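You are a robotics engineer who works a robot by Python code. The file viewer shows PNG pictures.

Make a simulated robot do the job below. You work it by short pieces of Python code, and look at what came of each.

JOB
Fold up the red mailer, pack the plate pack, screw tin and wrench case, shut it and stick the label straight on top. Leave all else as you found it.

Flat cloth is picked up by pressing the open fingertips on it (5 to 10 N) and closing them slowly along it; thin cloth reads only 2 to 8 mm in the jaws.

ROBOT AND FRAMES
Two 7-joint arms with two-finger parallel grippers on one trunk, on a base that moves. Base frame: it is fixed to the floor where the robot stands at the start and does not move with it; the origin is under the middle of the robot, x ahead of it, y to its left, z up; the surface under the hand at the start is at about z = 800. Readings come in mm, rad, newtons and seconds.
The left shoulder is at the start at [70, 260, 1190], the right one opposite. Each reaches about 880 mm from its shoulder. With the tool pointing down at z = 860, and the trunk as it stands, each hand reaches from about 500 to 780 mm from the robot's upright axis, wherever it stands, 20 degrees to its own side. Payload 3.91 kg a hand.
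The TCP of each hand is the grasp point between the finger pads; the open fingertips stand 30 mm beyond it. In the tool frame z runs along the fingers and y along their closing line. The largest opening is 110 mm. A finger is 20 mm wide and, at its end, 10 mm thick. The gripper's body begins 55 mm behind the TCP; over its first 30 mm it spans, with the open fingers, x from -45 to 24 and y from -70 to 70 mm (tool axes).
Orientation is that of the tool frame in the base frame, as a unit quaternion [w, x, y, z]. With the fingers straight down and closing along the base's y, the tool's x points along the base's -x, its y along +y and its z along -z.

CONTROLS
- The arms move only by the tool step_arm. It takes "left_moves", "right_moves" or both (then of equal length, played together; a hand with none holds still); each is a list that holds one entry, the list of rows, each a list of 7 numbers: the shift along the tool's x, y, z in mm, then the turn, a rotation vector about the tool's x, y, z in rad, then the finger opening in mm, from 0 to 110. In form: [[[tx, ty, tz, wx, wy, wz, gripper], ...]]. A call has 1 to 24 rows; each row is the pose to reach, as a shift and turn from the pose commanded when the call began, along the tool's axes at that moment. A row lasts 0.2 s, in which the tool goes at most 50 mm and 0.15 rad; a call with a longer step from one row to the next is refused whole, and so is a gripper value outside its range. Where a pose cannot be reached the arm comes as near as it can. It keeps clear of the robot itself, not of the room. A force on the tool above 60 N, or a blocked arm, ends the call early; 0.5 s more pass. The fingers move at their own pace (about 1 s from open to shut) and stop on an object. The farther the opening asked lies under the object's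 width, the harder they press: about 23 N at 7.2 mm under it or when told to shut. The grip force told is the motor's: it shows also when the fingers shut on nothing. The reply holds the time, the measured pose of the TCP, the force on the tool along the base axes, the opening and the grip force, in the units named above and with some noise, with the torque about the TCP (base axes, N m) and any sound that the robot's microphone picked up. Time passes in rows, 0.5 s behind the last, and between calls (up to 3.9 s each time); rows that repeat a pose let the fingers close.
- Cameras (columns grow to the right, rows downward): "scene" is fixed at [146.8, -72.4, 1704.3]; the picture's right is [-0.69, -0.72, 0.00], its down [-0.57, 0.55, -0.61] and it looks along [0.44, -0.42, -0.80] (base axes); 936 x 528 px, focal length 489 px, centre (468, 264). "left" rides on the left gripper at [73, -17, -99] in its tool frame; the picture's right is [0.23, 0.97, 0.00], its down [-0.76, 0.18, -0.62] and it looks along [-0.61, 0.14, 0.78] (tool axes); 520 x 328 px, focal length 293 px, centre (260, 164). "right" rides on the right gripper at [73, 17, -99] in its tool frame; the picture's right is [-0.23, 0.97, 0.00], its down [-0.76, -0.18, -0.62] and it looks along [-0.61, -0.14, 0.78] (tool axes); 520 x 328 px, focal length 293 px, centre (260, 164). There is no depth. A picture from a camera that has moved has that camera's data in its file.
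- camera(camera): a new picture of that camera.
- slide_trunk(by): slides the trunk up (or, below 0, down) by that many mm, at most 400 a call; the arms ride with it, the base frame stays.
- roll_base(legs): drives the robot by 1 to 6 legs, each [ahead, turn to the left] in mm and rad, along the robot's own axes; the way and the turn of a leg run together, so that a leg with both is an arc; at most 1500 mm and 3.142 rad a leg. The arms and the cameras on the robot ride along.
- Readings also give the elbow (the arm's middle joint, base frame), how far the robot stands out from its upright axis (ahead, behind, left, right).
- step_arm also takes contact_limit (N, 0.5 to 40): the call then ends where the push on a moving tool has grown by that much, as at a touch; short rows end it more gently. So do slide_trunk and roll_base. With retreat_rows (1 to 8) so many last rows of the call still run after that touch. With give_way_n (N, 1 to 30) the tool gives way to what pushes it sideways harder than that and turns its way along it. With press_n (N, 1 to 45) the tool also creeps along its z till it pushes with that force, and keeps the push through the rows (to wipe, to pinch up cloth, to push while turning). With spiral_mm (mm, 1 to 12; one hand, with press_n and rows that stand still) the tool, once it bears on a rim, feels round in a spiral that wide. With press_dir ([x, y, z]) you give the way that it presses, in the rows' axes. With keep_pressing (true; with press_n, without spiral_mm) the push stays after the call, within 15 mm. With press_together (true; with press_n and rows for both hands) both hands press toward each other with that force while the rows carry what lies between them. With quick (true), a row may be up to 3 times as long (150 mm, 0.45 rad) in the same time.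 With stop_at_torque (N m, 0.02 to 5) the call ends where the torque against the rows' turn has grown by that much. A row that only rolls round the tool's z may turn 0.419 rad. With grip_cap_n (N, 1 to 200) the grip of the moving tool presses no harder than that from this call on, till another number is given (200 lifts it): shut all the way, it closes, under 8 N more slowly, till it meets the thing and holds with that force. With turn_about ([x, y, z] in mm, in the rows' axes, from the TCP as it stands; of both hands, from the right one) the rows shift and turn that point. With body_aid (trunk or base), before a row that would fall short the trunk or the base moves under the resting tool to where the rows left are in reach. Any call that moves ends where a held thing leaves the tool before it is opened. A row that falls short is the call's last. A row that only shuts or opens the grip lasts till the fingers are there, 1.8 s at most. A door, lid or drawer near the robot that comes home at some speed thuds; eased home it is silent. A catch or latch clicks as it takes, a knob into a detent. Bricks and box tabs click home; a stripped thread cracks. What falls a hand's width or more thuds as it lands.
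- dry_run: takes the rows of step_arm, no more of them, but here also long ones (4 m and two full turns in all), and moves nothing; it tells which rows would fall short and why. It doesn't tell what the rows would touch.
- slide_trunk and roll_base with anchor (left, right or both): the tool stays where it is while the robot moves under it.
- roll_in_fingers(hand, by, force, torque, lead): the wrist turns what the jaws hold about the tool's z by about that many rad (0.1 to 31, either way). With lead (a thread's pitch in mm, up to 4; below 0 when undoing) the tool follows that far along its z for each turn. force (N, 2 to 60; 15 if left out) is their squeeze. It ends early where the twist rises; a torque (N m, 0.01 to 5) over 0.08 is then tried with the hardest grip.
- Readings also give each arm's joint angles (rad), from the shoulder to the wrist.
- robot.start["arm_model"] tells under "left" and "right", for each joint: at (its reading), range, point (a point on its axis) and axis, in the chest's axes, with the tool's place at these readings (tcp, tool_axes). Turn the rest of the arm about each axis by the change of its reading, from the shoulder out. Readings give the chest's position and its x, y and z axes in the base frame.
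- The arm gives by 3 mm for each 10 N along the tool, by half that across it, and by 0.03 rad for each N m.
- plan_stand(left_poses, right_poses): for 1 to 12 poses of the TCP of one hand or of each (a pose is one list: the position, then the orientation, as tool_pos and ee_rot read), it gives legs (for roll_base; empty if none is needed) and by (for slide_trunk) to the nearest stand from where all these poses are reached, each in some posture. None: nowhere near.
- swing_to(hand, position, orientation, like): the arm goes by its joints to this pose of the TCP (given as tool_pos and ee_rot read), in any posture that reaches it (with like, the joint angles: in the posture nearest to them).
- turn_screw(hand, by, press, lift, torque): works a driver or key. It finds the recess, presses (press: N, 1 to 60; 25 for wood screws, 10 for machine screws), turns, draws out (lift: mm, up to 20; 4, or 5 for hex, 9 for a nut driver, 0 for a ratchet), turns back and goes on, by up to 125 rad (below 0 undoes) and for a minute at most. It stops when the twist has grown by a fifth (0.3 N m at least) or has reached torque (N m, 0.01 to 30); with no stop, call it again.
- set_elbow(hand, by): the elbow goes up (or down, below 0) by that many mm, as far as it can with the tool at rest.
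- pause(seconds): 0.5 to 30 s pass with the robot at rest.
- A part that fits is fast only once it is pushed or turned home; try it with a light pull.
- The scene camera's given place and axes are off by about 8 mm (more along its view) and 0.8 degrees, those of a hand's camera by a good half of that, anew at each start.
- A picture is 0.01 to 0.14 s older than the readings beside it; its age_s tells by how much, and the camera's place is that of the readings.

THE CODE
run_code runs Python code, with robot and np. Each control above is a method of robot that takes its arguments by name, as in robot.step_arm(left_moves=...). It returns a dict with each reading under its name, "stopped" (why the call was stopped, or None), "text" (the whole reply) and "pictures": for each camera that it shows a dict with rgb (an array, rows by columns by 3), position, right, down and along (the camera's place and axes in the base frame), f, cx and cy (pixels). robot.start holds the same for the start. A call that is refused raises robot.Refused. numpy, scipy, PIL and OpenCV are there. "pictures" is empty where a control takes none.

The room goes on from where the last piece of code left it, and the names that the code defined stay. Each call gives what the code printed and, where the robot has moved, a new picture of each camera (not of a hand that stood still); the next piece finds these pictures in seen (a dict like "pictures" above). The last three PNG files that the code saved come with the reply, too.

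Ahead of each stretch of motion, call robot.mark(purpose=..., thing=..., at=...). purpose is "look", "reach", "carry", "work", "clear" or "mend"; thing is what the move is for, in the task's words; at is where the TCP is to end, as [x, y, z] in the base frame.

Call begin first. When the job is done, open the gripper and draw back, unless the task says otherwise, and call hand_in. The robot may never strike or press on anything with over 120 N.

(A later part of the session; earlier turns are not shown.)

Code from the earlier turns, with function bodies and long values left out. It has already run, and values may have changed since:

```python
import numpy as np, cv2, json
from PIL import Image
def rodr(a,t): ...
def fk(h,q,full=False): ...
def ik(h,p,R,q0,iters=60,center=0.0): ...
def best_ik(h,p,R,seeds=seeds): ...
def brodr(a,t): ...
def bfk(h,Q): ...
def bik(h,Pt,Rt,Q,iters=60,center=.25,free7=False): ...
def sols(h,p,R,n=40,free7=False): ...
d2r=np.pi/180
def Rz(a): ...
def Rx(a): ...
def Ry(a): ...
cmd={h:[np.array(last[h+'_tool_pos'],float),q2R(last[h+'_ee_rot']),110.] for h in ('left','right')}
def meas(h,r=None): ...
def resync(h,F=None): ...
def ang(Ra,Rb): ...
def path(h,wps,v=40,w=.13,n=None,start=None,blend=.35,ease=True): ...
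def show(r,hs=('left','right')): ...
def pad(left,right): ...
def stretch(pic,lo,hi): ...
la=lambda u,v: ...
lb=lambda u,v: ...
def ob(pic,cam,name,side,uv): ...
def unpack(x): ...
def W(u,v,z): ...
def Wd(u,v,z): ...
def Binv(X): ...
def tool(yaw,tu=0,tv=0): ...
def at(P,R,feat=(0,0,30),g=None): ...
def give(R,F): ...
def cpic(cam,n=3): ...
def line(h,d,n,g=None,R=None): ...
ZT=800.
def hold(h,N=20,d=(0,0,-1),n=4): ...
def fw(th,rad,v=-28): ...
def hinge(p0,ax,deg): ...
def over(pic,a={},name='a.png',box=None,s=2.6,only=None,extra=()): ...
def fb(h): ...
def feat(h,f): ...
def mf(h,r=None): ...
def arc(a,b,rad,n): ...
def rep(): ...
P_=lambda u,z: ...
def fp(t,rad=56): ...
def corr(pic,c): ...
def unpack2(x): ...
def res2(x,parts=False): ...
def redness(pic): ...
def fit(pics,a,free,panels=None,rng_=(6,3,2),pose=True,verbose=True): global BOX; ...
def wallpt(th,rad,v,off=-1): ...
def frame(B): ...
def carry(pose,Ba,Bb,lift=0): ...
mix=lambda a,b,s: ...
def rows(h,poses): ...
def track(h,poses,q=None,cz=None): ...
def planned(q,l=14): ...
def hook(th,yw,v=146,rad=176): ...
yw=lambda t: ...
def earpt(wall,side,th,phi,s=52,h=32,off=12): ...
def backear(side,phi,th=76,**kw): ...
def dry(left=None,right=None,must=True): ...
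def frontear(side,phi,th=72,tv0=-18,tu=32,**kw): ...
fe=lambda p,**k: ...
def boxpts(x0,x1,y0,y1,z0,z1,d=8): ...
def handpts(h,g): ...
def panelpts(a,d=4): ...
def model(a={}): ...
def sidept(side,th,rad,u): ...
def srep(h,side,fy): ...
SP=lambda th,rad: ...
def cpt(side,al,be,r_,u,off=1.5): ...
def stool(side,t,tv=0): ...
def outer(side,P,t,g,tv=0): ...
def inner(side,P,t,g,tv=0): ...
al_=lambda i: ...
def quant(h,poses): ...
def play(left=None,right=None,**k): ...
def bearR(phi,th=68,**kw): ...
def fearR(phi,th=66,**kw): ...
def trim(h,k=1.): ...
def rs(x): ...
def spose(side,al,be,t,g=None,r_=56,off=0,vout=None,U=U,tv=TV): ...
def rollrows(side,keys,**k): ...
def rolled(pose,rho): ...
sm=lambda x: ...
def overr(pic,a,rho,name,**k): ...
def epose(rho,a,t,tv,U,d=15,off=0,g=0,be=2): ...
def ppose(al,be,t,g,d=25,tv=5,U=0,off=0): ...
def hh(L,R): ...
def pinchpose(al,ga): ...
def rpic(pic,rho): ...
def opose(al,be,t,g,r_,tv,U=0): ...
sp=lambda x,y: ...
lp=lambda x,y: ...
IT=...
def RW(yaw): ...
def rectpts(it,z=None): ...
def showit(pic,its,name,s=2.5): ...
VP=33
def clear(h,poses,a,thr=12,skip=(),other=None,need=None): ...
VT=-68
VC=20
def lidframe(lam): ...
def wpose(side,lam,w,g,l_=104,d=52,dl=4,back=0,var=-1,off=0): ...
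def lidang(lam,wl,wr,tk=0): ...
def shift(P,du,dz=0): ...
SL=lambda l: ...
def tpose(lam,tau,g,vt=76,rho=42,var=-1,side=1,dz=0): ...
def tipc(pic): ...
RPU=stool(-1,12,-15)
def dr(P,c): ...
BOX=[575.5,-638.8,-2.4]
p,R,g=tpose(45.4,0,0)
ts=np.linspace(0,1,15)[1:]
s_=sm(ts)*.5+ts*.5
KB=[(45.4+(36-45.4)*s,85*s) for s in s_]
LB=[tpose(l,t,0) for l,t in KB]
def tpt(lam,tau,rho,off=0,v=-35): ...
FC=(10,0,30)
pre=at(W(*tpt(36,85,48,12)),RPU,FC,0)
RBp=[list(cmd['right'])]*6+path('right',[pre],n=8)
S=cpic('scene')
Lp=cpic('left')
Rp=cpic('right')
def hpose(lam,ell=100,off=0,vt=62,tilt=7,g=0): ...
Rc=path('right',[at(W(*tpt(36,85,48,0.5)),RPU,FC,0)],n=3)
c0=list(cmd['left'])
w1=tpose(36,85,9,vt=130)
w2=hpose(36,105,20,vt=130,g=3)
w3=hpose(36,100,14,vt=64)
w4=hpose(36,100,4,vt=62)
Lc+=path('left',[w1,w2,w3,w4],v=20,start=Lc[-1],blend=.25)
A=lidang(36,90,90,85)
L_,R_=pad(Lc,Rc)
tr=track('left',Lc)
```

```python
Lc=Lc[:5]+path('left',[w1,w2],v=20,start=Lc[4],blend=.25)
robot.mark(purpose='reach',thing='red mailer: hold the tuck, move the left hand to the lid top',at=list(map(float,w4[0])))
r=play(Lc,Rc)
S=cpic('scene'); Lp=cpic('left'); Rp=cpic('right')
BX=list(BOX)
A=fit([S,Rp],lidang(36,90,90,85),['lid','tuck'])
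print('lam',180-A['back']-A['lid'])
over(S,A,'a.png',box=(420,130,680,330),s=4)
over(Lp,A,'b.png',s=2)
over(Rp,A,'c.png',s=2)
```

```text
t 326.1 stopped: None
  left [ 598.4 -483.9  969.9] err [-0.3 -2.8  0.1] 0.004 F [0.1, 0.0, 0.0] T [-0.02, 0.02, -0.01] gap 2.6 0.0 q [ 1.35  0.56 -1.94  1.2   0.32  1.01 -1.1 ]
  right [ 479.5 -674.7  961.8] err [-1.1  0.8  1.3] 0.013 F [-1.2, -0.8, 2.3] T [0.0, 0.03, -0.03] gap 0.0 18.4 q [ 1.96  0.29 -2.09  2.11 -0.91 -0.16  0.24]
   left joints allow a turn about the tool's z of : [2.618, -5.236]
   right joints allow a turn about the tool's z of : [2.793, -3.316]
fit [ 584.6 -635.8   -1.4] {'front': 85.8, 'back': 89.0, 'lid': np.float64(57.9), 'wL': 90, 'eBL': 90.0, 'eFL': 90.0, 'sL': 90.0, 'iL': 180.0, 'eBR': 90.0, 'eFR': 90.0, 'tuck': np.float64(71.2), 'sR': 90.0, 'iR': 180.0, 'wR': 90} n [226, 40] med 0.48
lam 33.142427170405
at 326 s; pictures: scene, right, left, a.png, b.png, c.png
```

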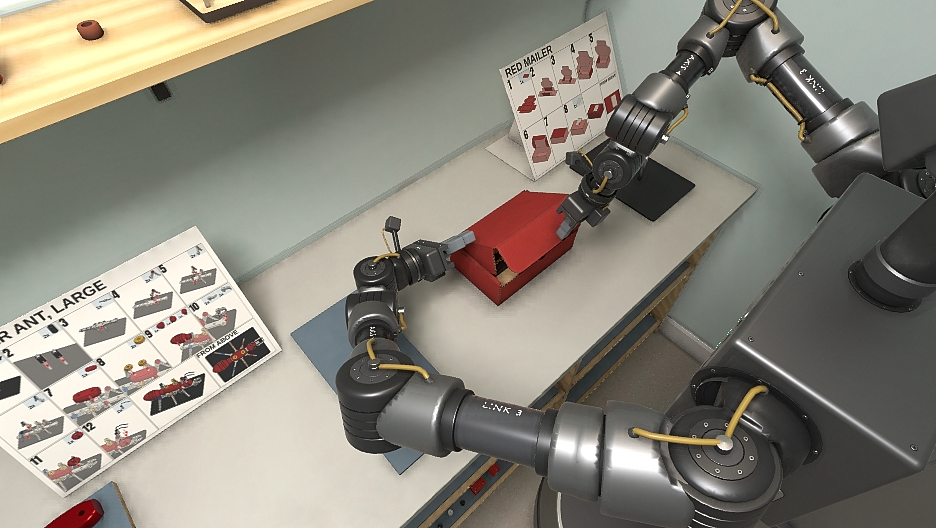

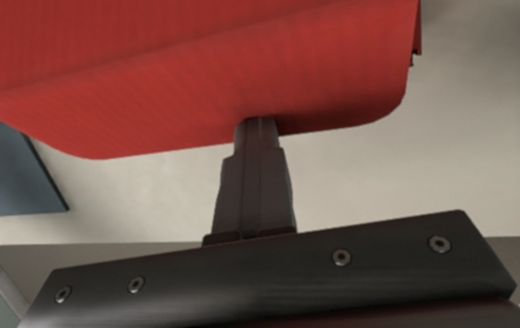

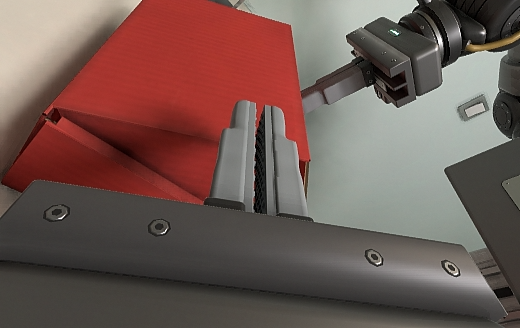

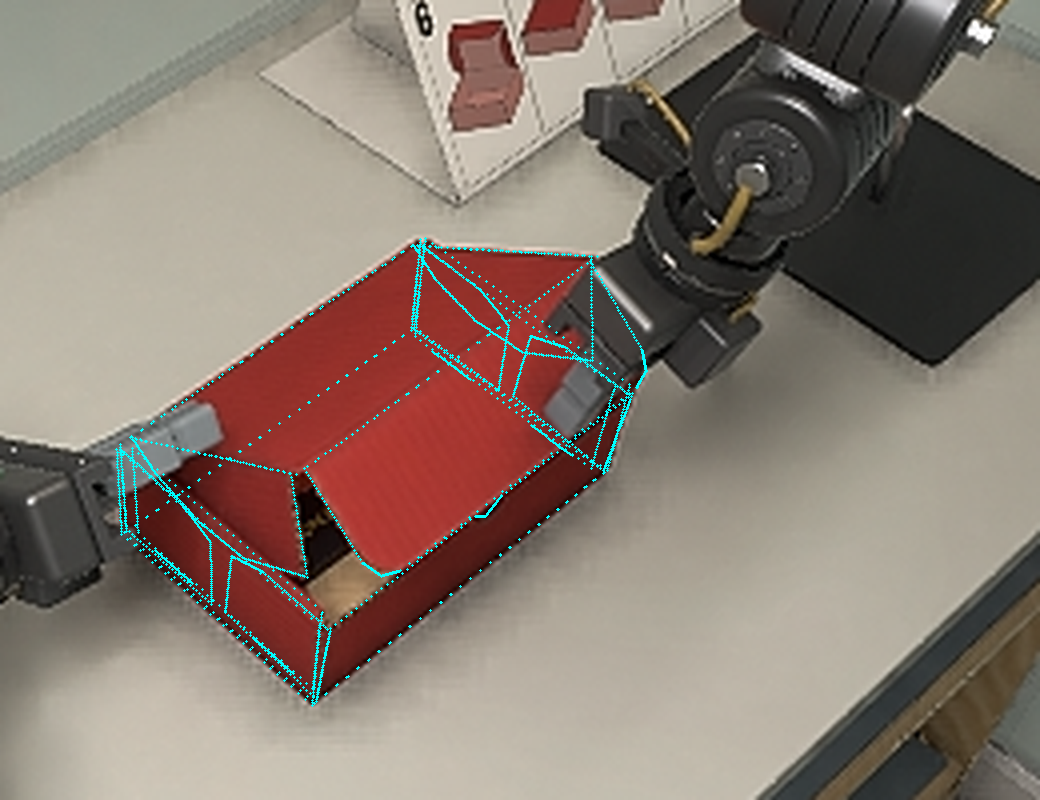

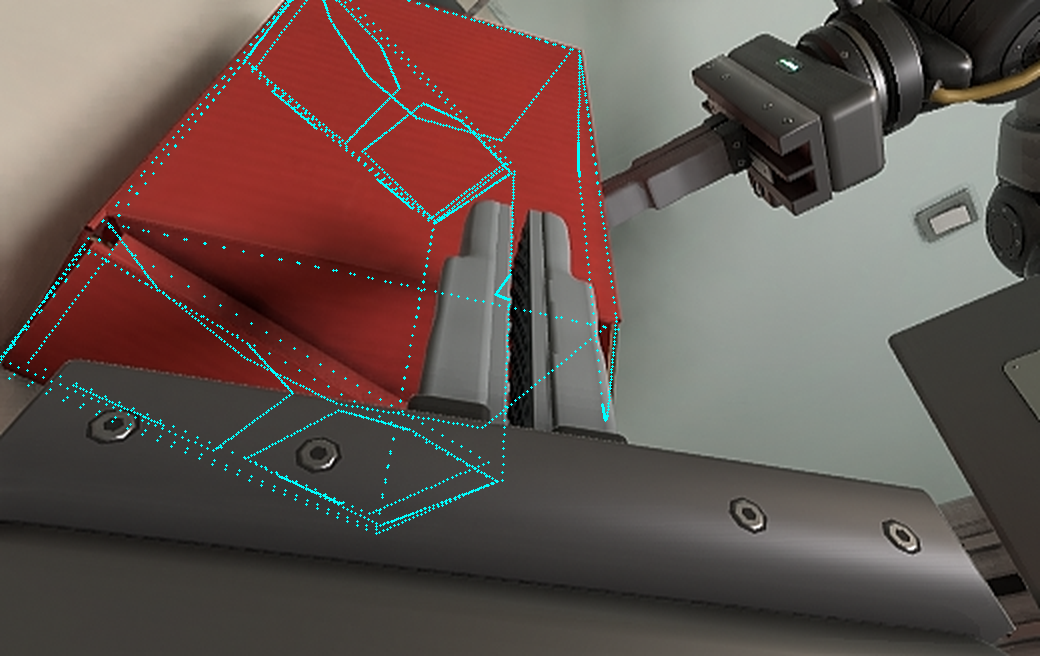

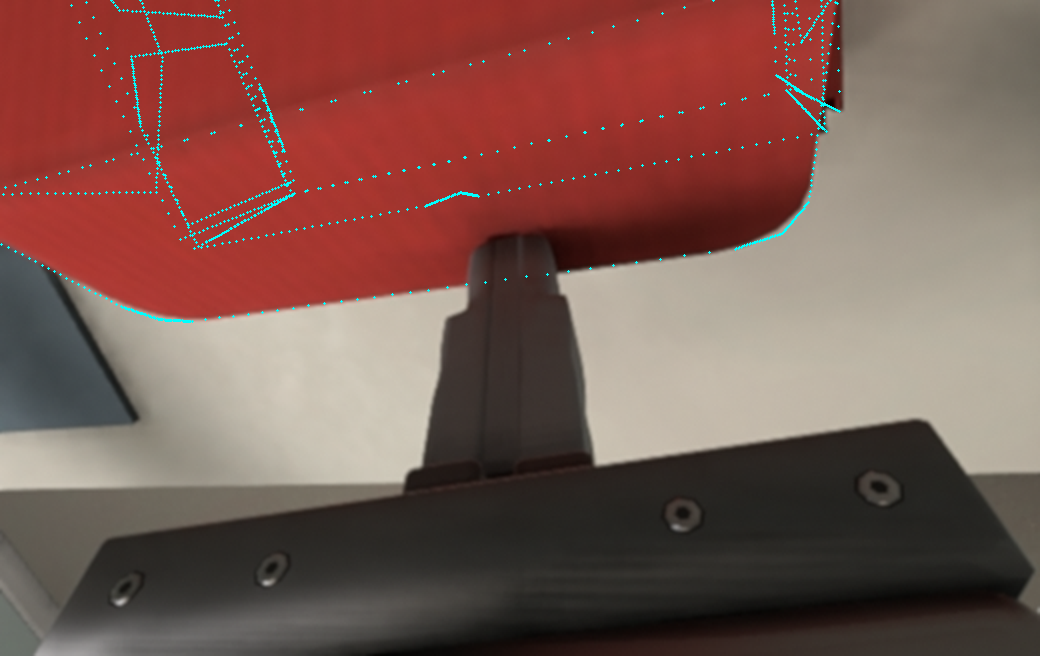

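```python
from scipy.optimize import brentq
A=fit([S,Rp,Lp],A,['lid','tuck']); LAM=180-A['back']-A['lid']; TAU=A['tuck']; print(LAM,TAU)
p,R=meas('right'); c=Binv(p+R@np.array(FC,float)); o,el,en=lidframe(LAM); et=el*np.cos(TAU*d2r)+en*np.sin(TAU*d2r); no=el*np.sin(TAU*d2r)-en*np.cos(TAU*d2r)
d=c-(o+153*el); print('right contact',c.round(1),'rho',d@et,'off',d@no-1.5)
def jpose(lam,g=80,zA=60,off=0,vt=54,tilt=7,du=0):
    o,el,en=lidframe(lam); a=np.array([82.1+du,0,zA]); l=brentq(lambda l:np.linalg.norm(o+l*el-1.5*en-a)-g,5,150)
    y=(o+l*el-1.5*en-a)/g; x0=np.array([y[2],0,-y[0]]); t=tilt*d2r; z0=np.array([0,-1.,0])
    z=z0*np.cos(t)-x0*np.sin(t); x=x0*np.cos(t)+z0*np.sin(t)
    return list(at(W(*(a+off*x0+[0,vt,0])),Rz(BOX[2])@np.c_[x,np.cross(z,x),z],(-10,-g/2,30),g))
for l in (33,20,10,0):
    P_=jpose(l); print(l,Binv(P_[0]+P_[1]@[-10,40,30]).round(1)); clear('left',[P_],lidang(l,90,90,100),thr=15)
    print('lowest',min((X@P_[1].T+P_[0])[:,2].min() for X in handpts('left',80).values())-ZT)
j1=jpose(LAM,off=14,vt=133); j2=jpose(LAM,off=9,vt=60); j3=jpose(LAM,off=0.5)
LJ=path('left',[j1,j2,j3],v=22,blend=.25)
for i,x in enumerate(LJ): x[2]=min(80,20+20*i)
print(len(LJ),[np.round(Binv(p+R@[-10,-g/2,30])).tolist() for p,R,g in LJ])
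clear('left',LJ[:-2],A,thr=12)
tr=track('left',LJ+[jpose(l) for l in (28,24,20,15,10,5,0)]); print([round(float(x[1]),2) for x in tr],tr[-1][2][3].round())
```

```text
fit [ 584.4 -634.8   -1.3] {'front': 85.8, 'back': 89.0, 'lid': np.float64(57.1), 'wL': 90, 'eBL': 90.0, 'eFL': 90.0, 'sL': 90.0, 'iL': 180.0, 'eBR': 90.0, 'eFR': 90.0, 'tuck': np.float64(71.6), 'sR': 90.0, 'iR': 180.0, 'wR': 90} n [227, 41, 115] med 0.46
33.963190456923776 71.59483707377106
right contact [-86.7 -37.1 135.8] rho 50.13271098399133 off 0.08652543206505103
33 [ 26.1  54.  117.1]
clear: {('body', 'sL'): (14.8, 0), ('f+', 'lid'): (2.7, 0), ('f+', 'wL'): (8.7, 0), ('f-', 'back'): (3.2, 0), ('f-', 'eBL'): (7.4, 0), ('f-', 'sL'): (8.1, 0), ('f-', 'iL'): (13.1, 0)}
lowest 38.964895855175314
20 [ 15.9  54.  104.9]
clear: {('body', 'sL'): (14.8, 0), ('f+', 'lid'): (2.5, 0), ('f+', 'wL'): (8.5, 0), ('f-', 'back'): (3.1, 0), ('f-', 'lid'): (12.2, 0), ('f-', 'eBL'): (6.1, 0), ('f-', 'wL'): (13.8, 0), ('f-', 'sL'): (6.9, 0), ('f-', 'iL'): (11.9, 0)}
lowest 42.46568440257147
10 [ 9.6 54.  93.8]
clear: {('body', 'sL'): (14.6, 0), ('f+', 'lid'): (2.0, 0), ('f+', 'wL'): (8.6, 0), ('f-', 'back'): (2.9, 0), ('f-', 'lid'): (9.5, 0), ('f-', 'eBL'): (5.0, 0), ('f-', 'wL'): (11.0, 0), ('f-', 'sL'): (5.8, 0), ('f-', 'iL'): (10.9, 0)}
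lowest 45.50714033872555
0 [ 5.  54.  81.2]
clear: {('body', 'sL'): (14.0, 0), ('f+', 'lid'): (1.9, 0), ('f+', 'wL'): (8.4, 0), ('f+', 'sL'): (8.7, 0), ('f+', 'iL'): (9.4, 0), ('f-', 'back'): (2.8, 0), ('f-', 'lid'): (6.5, 0), ('f-', 'eBL'): (3.9, 0), ('f-', 'wL'): (8.0, 0), ('f-', 'sL'): (4.6, 0), ('f-', 'iL'): (9.8, 0)}
lowest 41.261410503314096
10 [[15.0, 126.0, 148.0], [34.0, 127.0, 131.0], [56.0, 129.0, 109.0], [77.0, 131.0, 87.0], [87.0, 127.0, 75.0], [91.0, 114.0, 69.0], [90.0, 94.0, 68.0], [88.0, 74.0, 66.0], [86.0, 59.0, 64.0], [82.0, 54.0, 60.0]]
clear: {('f-', 'back'): (7.7, 7), ('f-', 'eBL'): (8.9, 4), ('f-', 'sL'): (7.6, 4), ('f+', 'lid'): (9.8, 7)}
[0.64, 0.68, 0.72, 0.71, 0.55, 0.46, 0.47, 0.49, 0.5, 0.53, 0.59, 0.62, 0.64, 0.65, 0.66, 0.67, 0.66] [ 398. -247. 1048.]
at 326 s; pictures: none, as the robot has not moved
```

```python
j1=jpose(LAM,off=20,vt=143); j2=jpose(LAM,off=11,vt=62); j3=jpose(LAM,off=1,vt=56)
LJ=path('left',[j1,j2,j3],v=20,blend=.25)
for i,x in enumerate(LJ): x[2]=min(80,30+25*i)
print(len(LJ),[np.round(Binv(p+R@[-10,-g/2,30])).tolist() for p,R,g in LJ])
clear('left',LJ[:-2],A,thr=14,need=8)
dry(LJ,None)
robot.mark(purpose='reach',thing='red mailer: back the rear wall and hold the lid',at=list(map(float,j3[0])))
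r=play(LJ)
S=cpic('scene'); Lp=cpic('left'); Rp=cpic('right')
A=fit([S,Rp,Lp],A,['lid','tuck']); LAM=180-A['back']-A['lid']; TAU=A['tuck']; print(LAM,TAU)
p,R=meas('left'); print('A',Binv(p+R@[-10,-40,30]).round(1),'B',Binv(p+R@[-10,40,30]).round(1))
over(S,A,'a.png',box=(420,130,680,330),s=4)
over(Lp,A,'b.png',s=2)
```

```text
12 [[19.0, 127.0, 146.0], [38.0, 129.0, 130.0], [61.0, 133.0, 110.0], [73.0, 136.0, 97.0], [85.0, 139.0, 86.0], [92.0, 135.0, 77.0], [95.0, 124.0, 72.0], [94.0, 106.0, 71.0], [92.0, 88.0, 70.0], [89.0, 71.0, 67.0], [87.0, 59.0, 64.0], [83.0, 56.0, 61.0]]
clear: {('f-', 'back'): (8.7, 9), ('f+', 'lid'): (10.9, 9), ('f-', 'eBL'): (13.0, 9), ('f-', 'sL'): (13.9, 9)}
DRY every row is in reach
t 328.9 stopped: None
  left [ 654.8 -553.9  898.6] err [ 3.4 -2.1 -0.4] 0.007 F [-0.3, 0.3, 0.8] T [0.0, 0.0, 0.0] gap 79.9 0.0 q [ 1.15  0.16 -1.76  0.5   0.21  1.31 -1.02]
  right [ 479.6 -674.7  961.8] err [-1.   0.8  1.3] 0.013 F [-1.7, -0.1, 2.3] T [-0.02, 0.01, 0.0] gap 0.0 17.8 q [ 1.96  0.29 -2.09  2.11 -0.91 -0.16  0.24]
   left joints allow a turn about the tool's z of : [2.269, -4.712]
fit [ 585.4 -635.    -1. ] {'front': 85.8, 'back': 89.0, 'lid': np.float64(57.5), 'wL': 90, 'eBL': 90.0, 'eFL': 90.0, 'sL': 90.0, 'iL': 180.0, 'eBR': 90.0, 'eFR': 90.0, 'tuck': np.float64(70.5), 'sR': 90.0, 'iR': 180.0, 'wR': 90} n [226, 42, 122] med 0.39
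33.559937005195856 70.52234453085285
A [85.3 53.5 60.2] B [ 30.3  54.2 118.3]
at 329 s; pictures: scene, left, a.png, b.png
```

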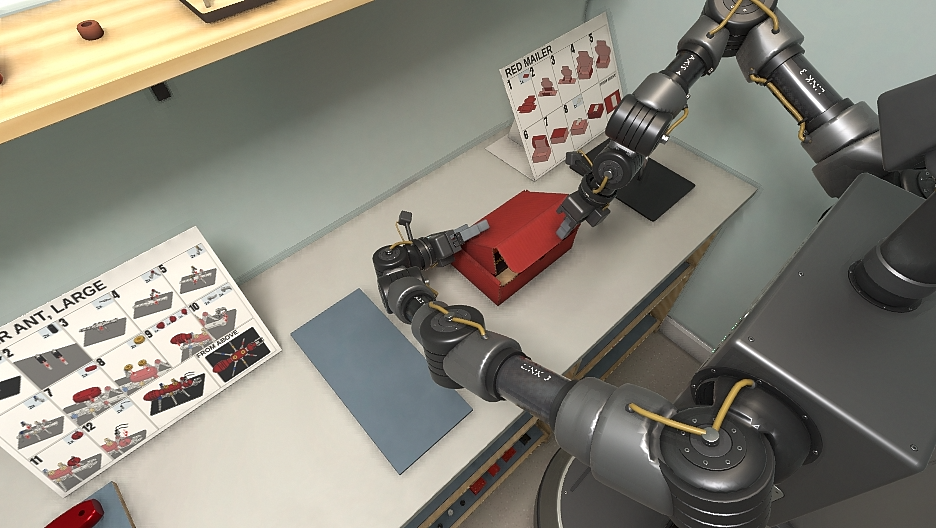

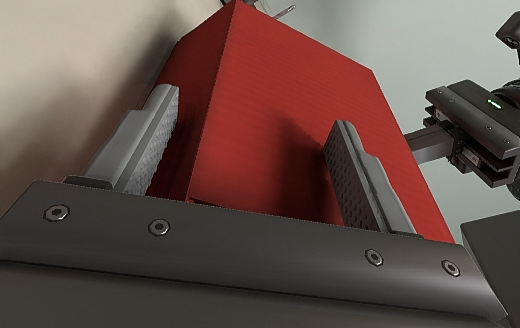

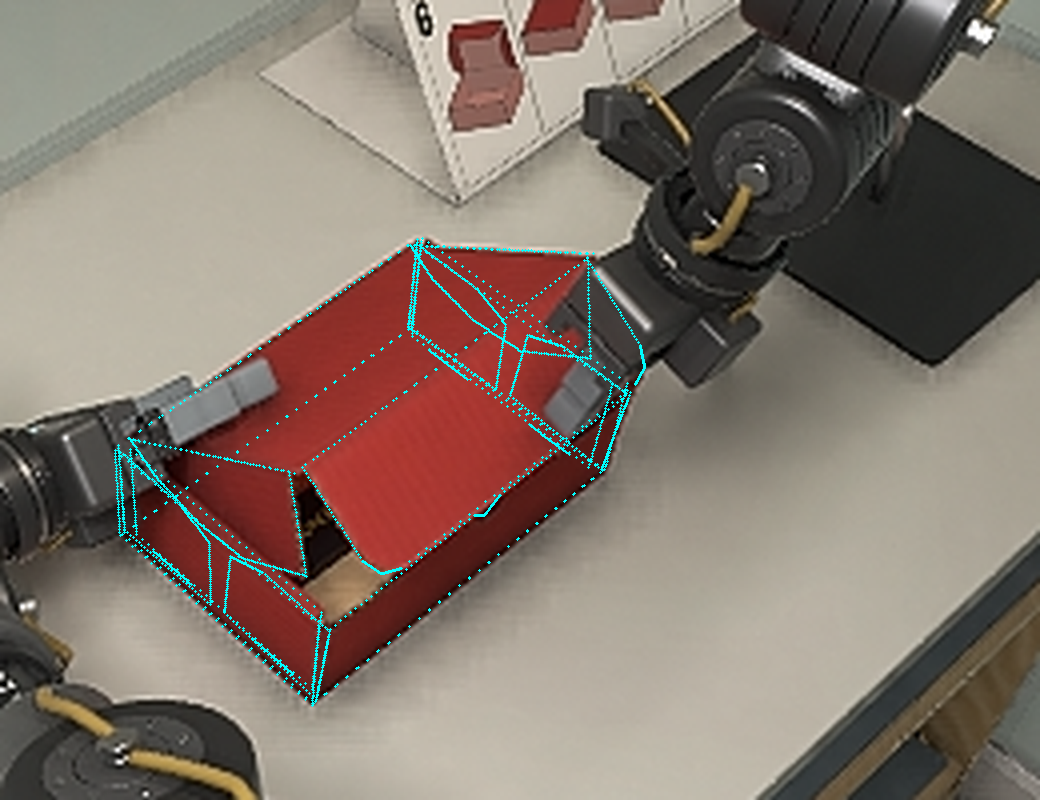

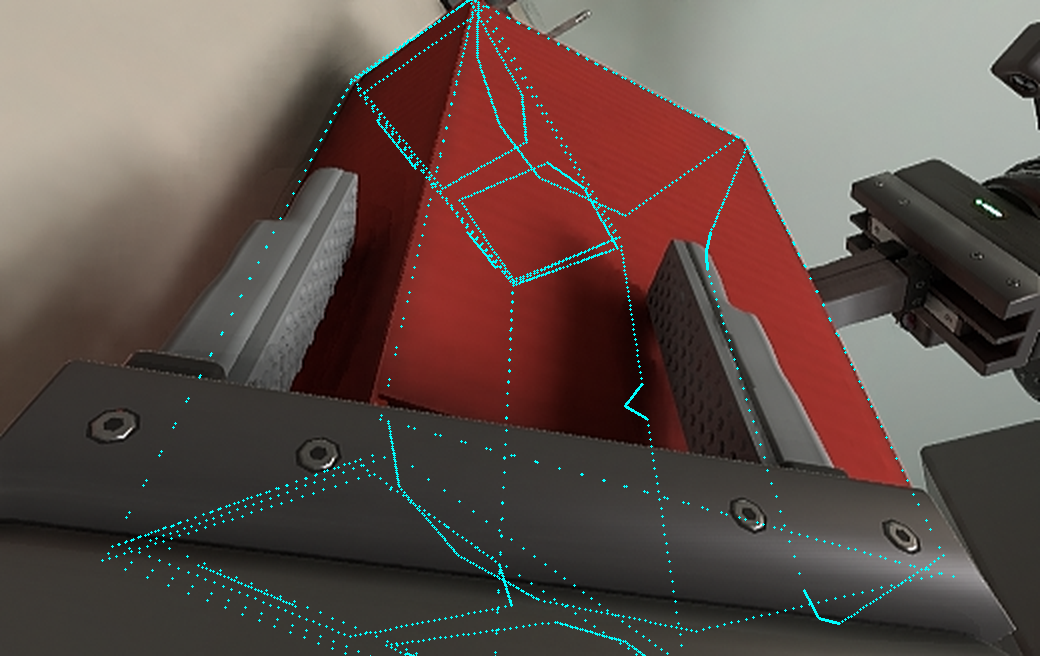

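```python
BOX=[585.0,-635.0,-1.2]
n=10; s_=sm(np.linspace(0,1,n+1)[1:])*.6+.4*np.linspace(0,1,n+1)[1:]
KC=[(33.7-1.2*s,71+41*s) for s in s_]
r0=at(W(*tpt(33.7,71,50,0,-37.5)),RPU,FC,0); dlt=cmd['right'][0]-r0[0]; print('aim offset',dlt.round(1))
RC_=[]
for (l,t),s in zip(KC,s_):
    p,R,g=at(W(*tpt(l,t,50-2*s,-3*s,-37.5)),RPU,FC,0); RC_.append([p+dlt*(1-s),R,g])
def jp2(l,k=1,**kw):
    p,R,g=jpose(l,vt=56,**kw); return [p+k*np.array([-3.5,0,0]),R,g]
LC_=path('left',[jp2(33)],n=4)
clear('right',RC_,lambda i:lidang(KC[i][0],90,90,KC[i][1]),thr=20,skip=[('f','tuck')])
L_,R_=pad(LC_,RC_); hh(L_,R_); dry(L_,R_)
robot.mark(purpose='work',thing='red mailer: push the tuck in behind the front wall',at=list(map(float,RC_[-1][0])))
r=play(LC_,RC_)
S=cpic('scene'); Lp=cpic('left'); Rp=cpic('right')
A=fit([S,Rp,Lp],lidang(32.5,90,90,108),['lid','tuck']); LAM=180-A['back']-A['lid']; TAU=A['tuck']; print(LAM,TAU)
p,R=meas('left'); print('A',Binv(p+R@[-10,-40,30]).round(1),'B',Binv(p+R@[-10,40,30]).round(1))
p,R=meas('right'); print('Rc',Binv(p+R@np.array(FC,float)).round(1))
over(S,A,'a.png',box=(420,130,680,330),s=4)
over(Rp,A,'b.png',s=2)
```

```text
aim offset [ 1.1  0.1 -0.8]
clear: {('f+', 'lid'): (19.8, 9), ('f-', 'lid'): (18.9, 9)}
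hand to hand [134, 131, 127, 124, 121, 118, 116, 113, 111, 110]
DRY every row is in reach
t 331.4 stopped: None
  left [ 648.7 -552.8  899.3] err [ 1.7 -1.   1.2] 0.004 F [3.5, 1.2, 0.3] T [0.02, -0.09, 0.08] gap 80.3 1.0 q [ 1.16  0.2  -1.78  0.6   0.24  1.24 -1.02]
  right [ 510.7 -677.8  938.9] err [-0.5 -1.5 -1.4] 0.014 F [-3.4, 0.8, 1.0] T [0.02, 0.09, 0.03] gap 0.0 18.3 q [ 1.9   0.3  -2.11  1.98 -0.88 -0.15  0.12]
   left joints allow a turn about the tool's z of : [2.443, -4.887]
   right joints allow a turn about the tool's z of : [2.967, -3.142]
fit [ 587.5 -639.6    4.5] {'front': 85.8, 'back': 89.0, 'lid': np.float64(56.8), 'wL': 90, 'eBL': 90.0, 'eFL': 90.0, 'sL': 90.0, 'iL': 180.0, 'eBR': 90.0, 'eFR': 90.0, 'tuck': np.float64(107.6), 'sR': 90.0, 'iR': 180.0, 'wR': 90} n [245, 38, 101] med 0.43
34.258078167450144 107.55391518950351
A [83.3 51.4 61.3] B [ 27.3  57.1 118.2]
Rc [-62.  -28.7 112.9]
at 331 s; pictures: scene, right, left, a.png, b.png
```

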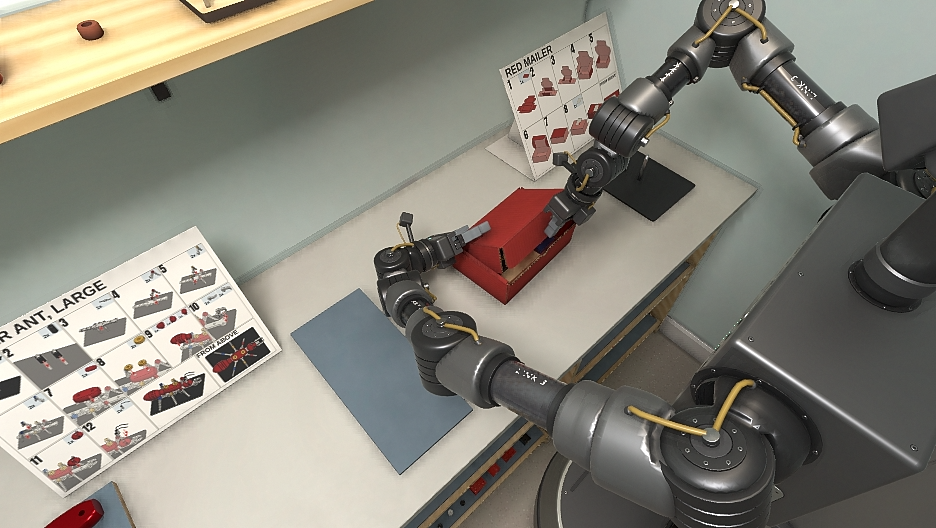

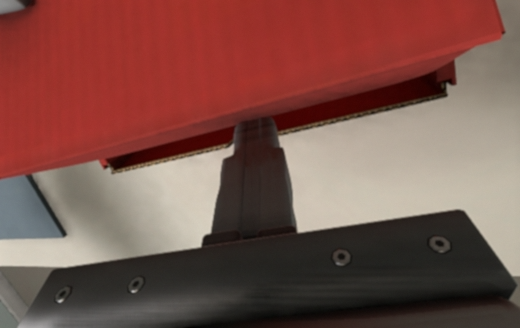

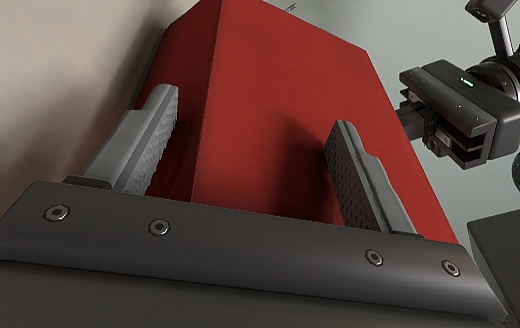

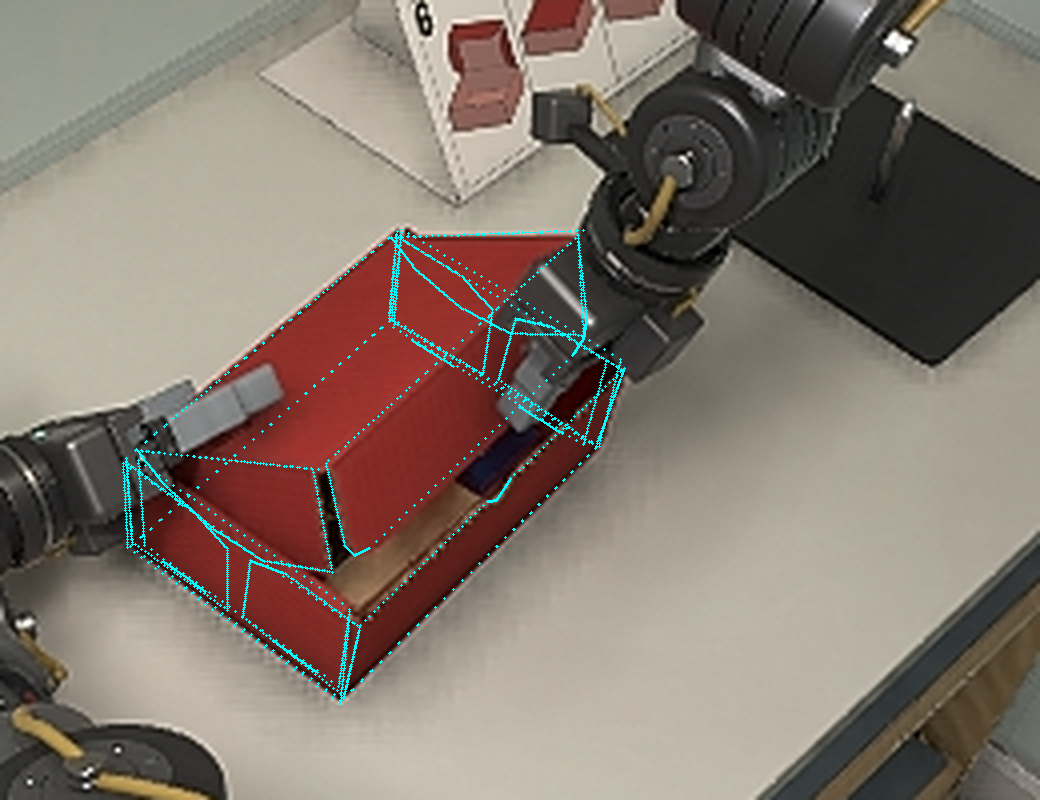

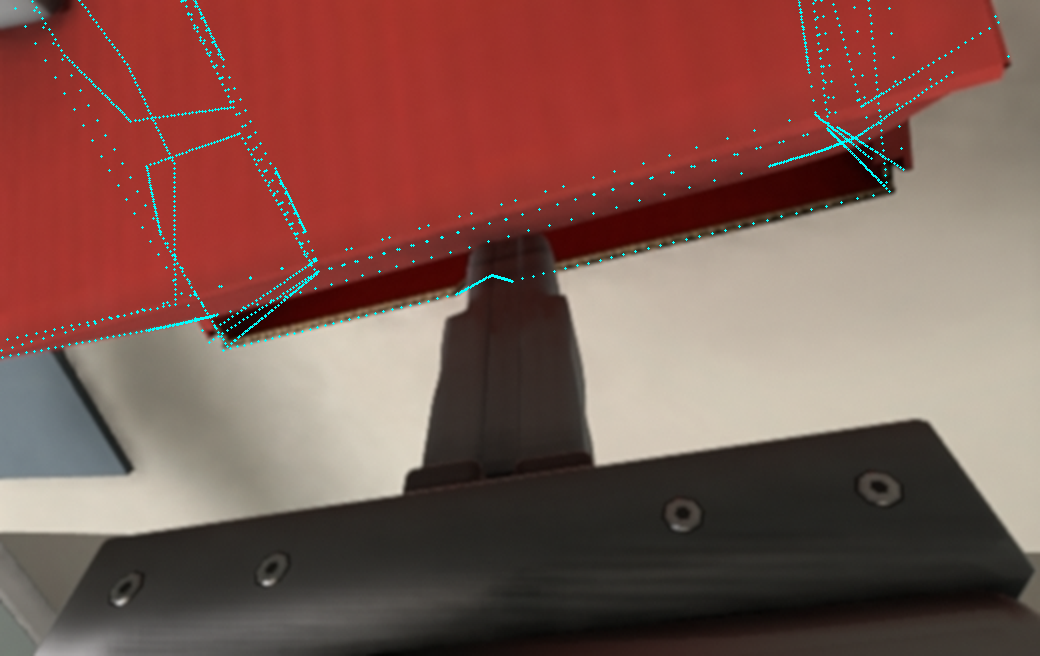

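```python
n=9; u_=np.linspace(0,1,n+1)[1:]; s_=sm(u_)*.6+.4*u_
cL=list(cmd['left']); cR=list(cmd['right']); J0=jpose(34.2,vt=52)
def lmove(l,cL=cL,J0=J0):
    J=jpose(l,vt=52); D=J[1]@J0[1].T; a0=J0[0]+J0[1]@[-10,-40,30]
    return [a0+D@(cL[0]-a0),D@cL[1],80]
KD=[(34.2-13.7*s,107.6+2.4*s,55-12*s) for s in s_]
t0_=W(*tpt(34.2,107.6,55))
RD_=[[cR[0]+W(*tpt(*k))-t0_,cR[1],0] for k in KD]
LD_=[lmove(34.2-(13.7*s+4.5*min(1,s*3))) for s in s_]
clear('right',RD_,lambda i:lidang(KD[i][0],90,90,KD[i][1]),thr=20,skip=[('f','tuck')],need=4)
print(Binv(RD_[-1][0]+RD_[-1][1]@np.array(FC,float)).round(1))
hh(LD_,RD_); dry(LD_,RD_)
robot.mark(purpose='work',thing='red mailer: lower the lid, tuck into the box',at=list(map(float,RD_[-1][0])))
r=play(LD_,RD_)
S=cpic('scene'); Lp=cpic('left'); Rp=cpic('right')
A=fit([S,Rp,Lp],lidang(21,90,90,110),['lid']); LAM=180-A['back']-A['lid']; TAU=A['tuck']; print(LAM,TAU)
p,R=meas('left'); print('A',Binv(p+R@[-10,-40,30]).round(1),'B',Binv(p+R@[-10,40,30]).round(1))
p,R=meas('right'); print('Rc',Binv(p+R@np.array(FC,float)).round(1))
over(S,A,'a.png',box=(420,130,680,330),s=4)
crop_=Image.fromarray(S['rgb']).crop((440,170,610,320)).resize((1020,900),Image.LANCZOS).save('c.png')
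over(Rp,A,'b.png',s=2)
```

```text
clear: {('f+', 'front'): (6.4, 8), ('f-', 'lid'): (9.7, 8), ('f+', 'lid'): (12.8, 8), ('f-', 'front'): (8.7, 8)}
[-62.5 -27.   91.3]
hand to hand [109, 107, 105, 104, 103, 102, 102, 101, 101]
DRY every row is in reach
t 333.5 stopped: None
  left [ 639.2 -553.9  895.3] err [ 2.  -1.3  3.1] 0.018 F [4.7, 0.2, 6.9] T [-0.14, 0.21, 0.11] gap 79.4 0.1 q [ 1.19  0.26 -1.91  0.76  0.38  1.08 -1.18]
  right [ 506.5 -678.4  916.1] err [-3.2 -2.  -1. ] 0.014 F [-4.3, -1.0, -0.6] T [-0.05, 0.13, 0.02] gap 0.0 17.9 q [ 1.85  0.3  -2.13  1.98 -0.86 -0.2   0.1 ]
   left joints allow a turn about the tool's z of : [2.443, -5.411]
   right joints allow a turn about the tool's z of : [2.967, -3.142]
fit [ 590.  -639.8    8.3] {'front': 85.8, 'back': 89.0, 'lid': np.float64(73.0), 'wL': 90, 'eBL': 90.0, 'eFL': 90.0, 'sL': 90.0, 'iL': 180.0, 'eBR': 90.0, 'eFR': 90.0, 'tuck': 110, 'sR': 90.0, 'iR': 180.0, 'wR': 90} n [251, 19, 94] med 0.3
18.034553383882297 110
A [84.2 46.4 62.7] B [ 15.8  55.7 103.1]
Rc [-70.4 -23.9  90.1]
at 334 s; pictures: scene, right, left, a.png, c.png, b.png
```

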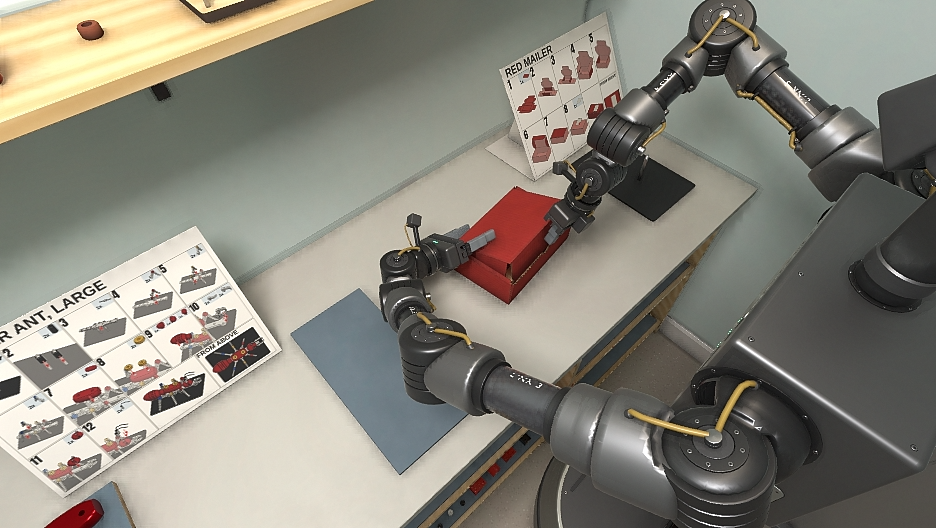

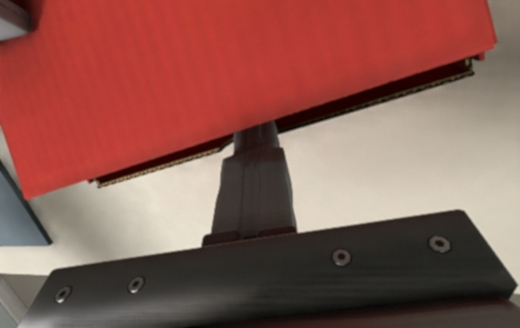

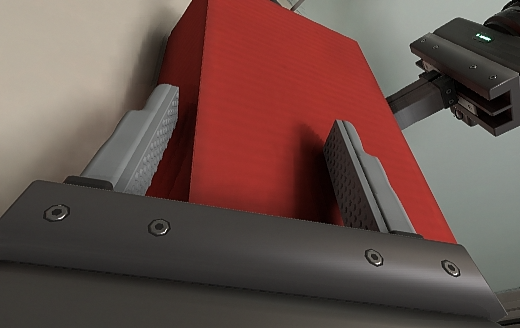

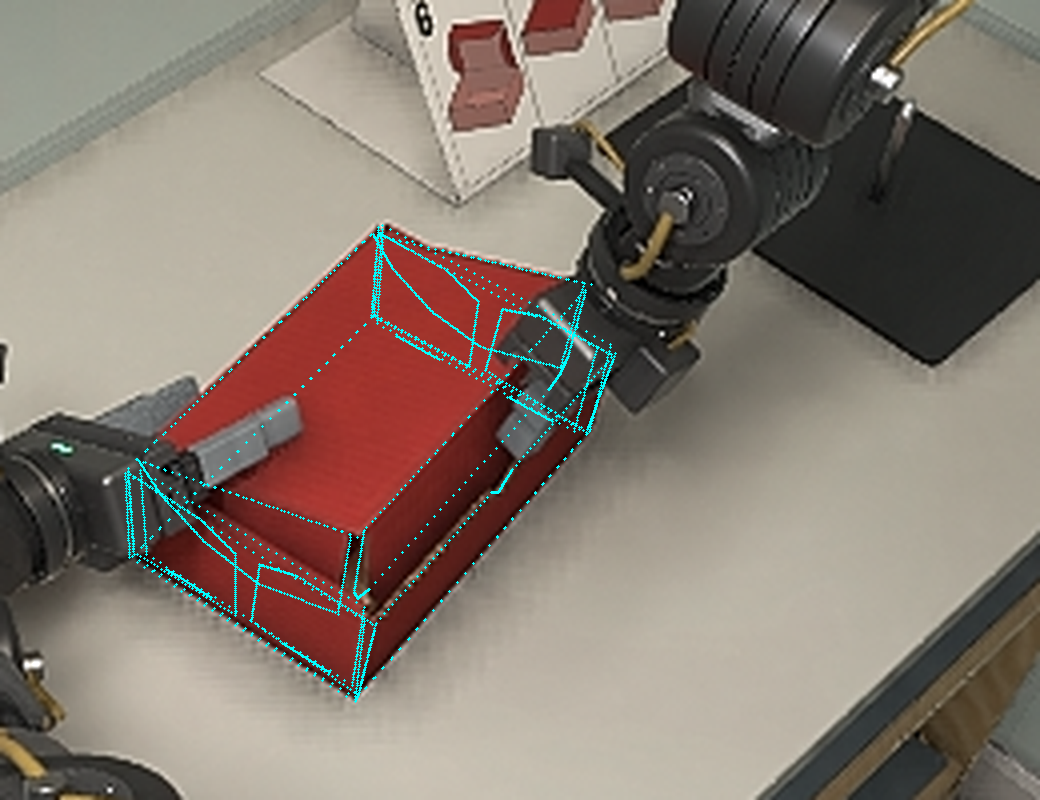

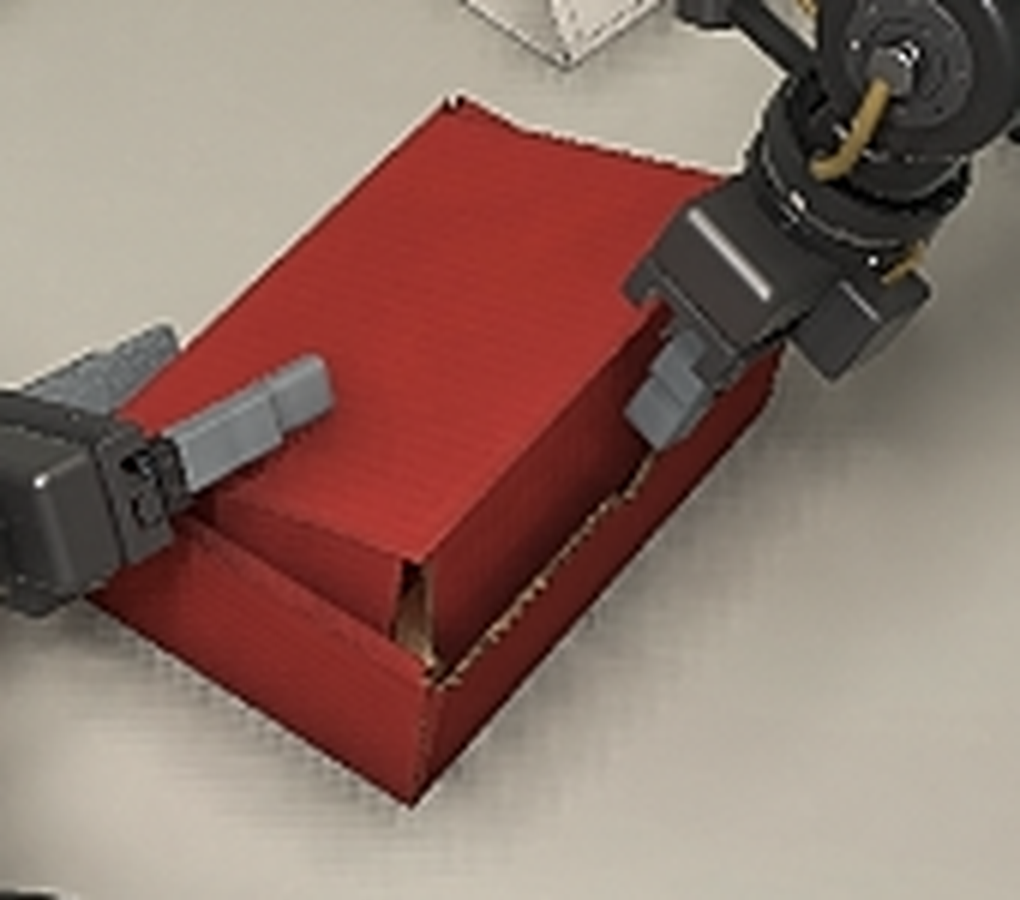

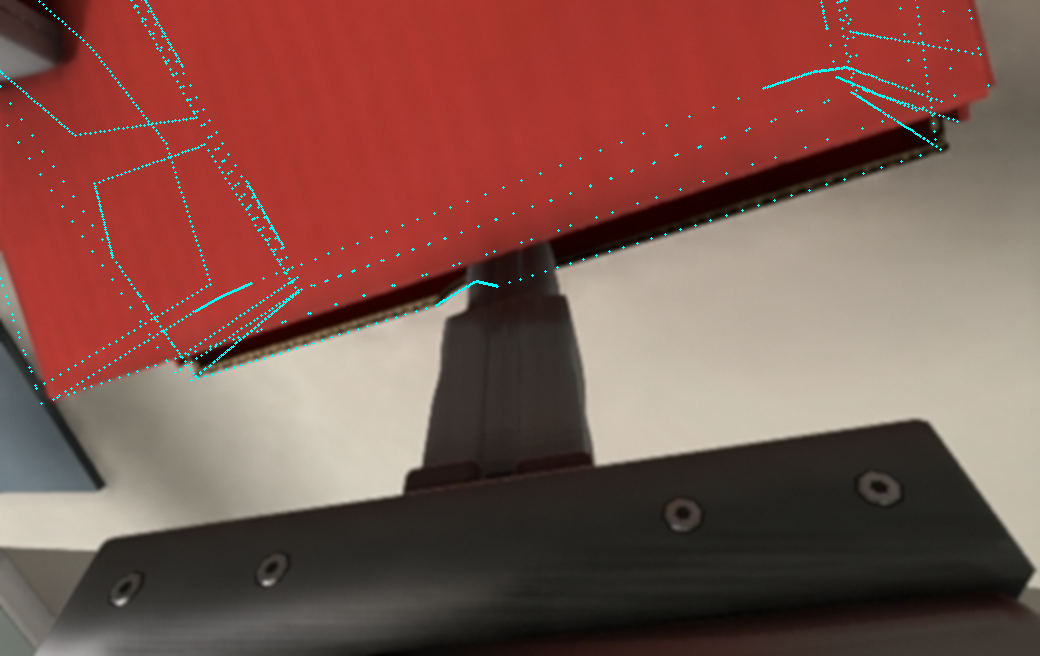

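```python
n=10; u_=np.linspace(0,1,n+1)[1:]; s_=sm(u_)*.6+.4*u_
cL=list(cmd['left']); cR=list(cmd['right']); J0=jpose(16,vt=47)
LE=[cL]+[lmove(16-19.5*s,cL,J0) for s in s_]
RE=path('right',[(cR[0]+Wd(-18,0,6),None,None),(cR[0]+Wd(-26,0,32),None,None)],n=6)
L_,R_=pad(LE,RE); hh(L_,R_); dry(L_,R_)
print([Binv(p+R@[-10,40,30]).round().tolist() for p,R,g in LE])
robot.mark(purpose='work',thing='red mailer: press the lid shut',at=list(map(float,LE[-1][0])))
r=play(LE,RE)
S=cpic('scene'); Lp=cpic('left'); Rp=cpic('right')
A=fit([S,Rp,Lp],lidang(2,90,90,93),['lid']); LAM=180-A['back']-A['lid']; TAU=A['tuck']; print(LAM,TAU)
p,R=meas('left'); print('A',Binv(p+R@[-10,-40,30]).round(1),'B',Binv(p+R@[-10,40,30]).round(1))
over(S,A,'a.png',box=(420,130,680,330),s=4)
crop_=Image.fromarray(S['rgb']).crop((440,170,610,320)).resize((1020,900),Image.LANCZOS).save('c.png')
over(Rp,A,'b.png',s=2)
```

```text
hand to hand [103, 108, 110, 115, 118, 118, 117, 116, 116, 115, 115]
DRY every row is in reach
[[14.0, 58.0, 99.0], [13.0, 58.0, 98.0], [12.0, 58.0, 96.0], [11.0, 58.0, 94.0], [10.0, 58.0, 91.0], [8.0, 58.0, 88.0], [7.0, 58.0, 85.0], [6.0, 58.0, 82.0], [5.0, 58.0, 79.0], [5.0, 58.0, 77.0], [5.0, 58.0, 75.0]]
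t 336.0 stopped: None
  left [ 627.9 -555.3  885.6] err [-0.3 -1.4  2.4] 0.012 F [3.0, 0.3, 6.4] T [-0.15, 0.18, 0.03] gap 79.3 0.0 q [ 1.27  0.31 -2.09  0.92  0.5   0.88 -1.42]
  right [ 482.5 -682.2  949.3] err [-1.5 -2.1  0.2] 0.007 F [-0.1, 1.0, 0.3] T [-0.03, -0.01, -0.01] gap 0.0 18.0 q [ 1.94  0.32 -2.11  2.1  -0.89 -0.19  0.21]
   left joints allow a turn about the tool's z of : [2.269, -5.934]
   right joints allow a turn about the tool's z of : [2.793, -3.142]
fit [ 588.  -641.6    8.4] {'front': 85.8, 'back': 89.0, 'lid': np.float64(86.1), 'wL': 90, 'eBL': 90.0, 'eFL': 90.0, 'sL': 90.0, 'iL': 180.0, 'eBR': 90.0, 'eFR': 90.0, 'tuck': 93, 'sR': 90.0, 'iR': 180.0, 'wR': 90} n [254, 26, 27] med 0.23
4.91281768440939 93
A [84.2 47.6 62.1] B [ 6.5 57.7 78.4]
at 336 s; pictures: scene, right, left, a.png, c.png, b.png
```

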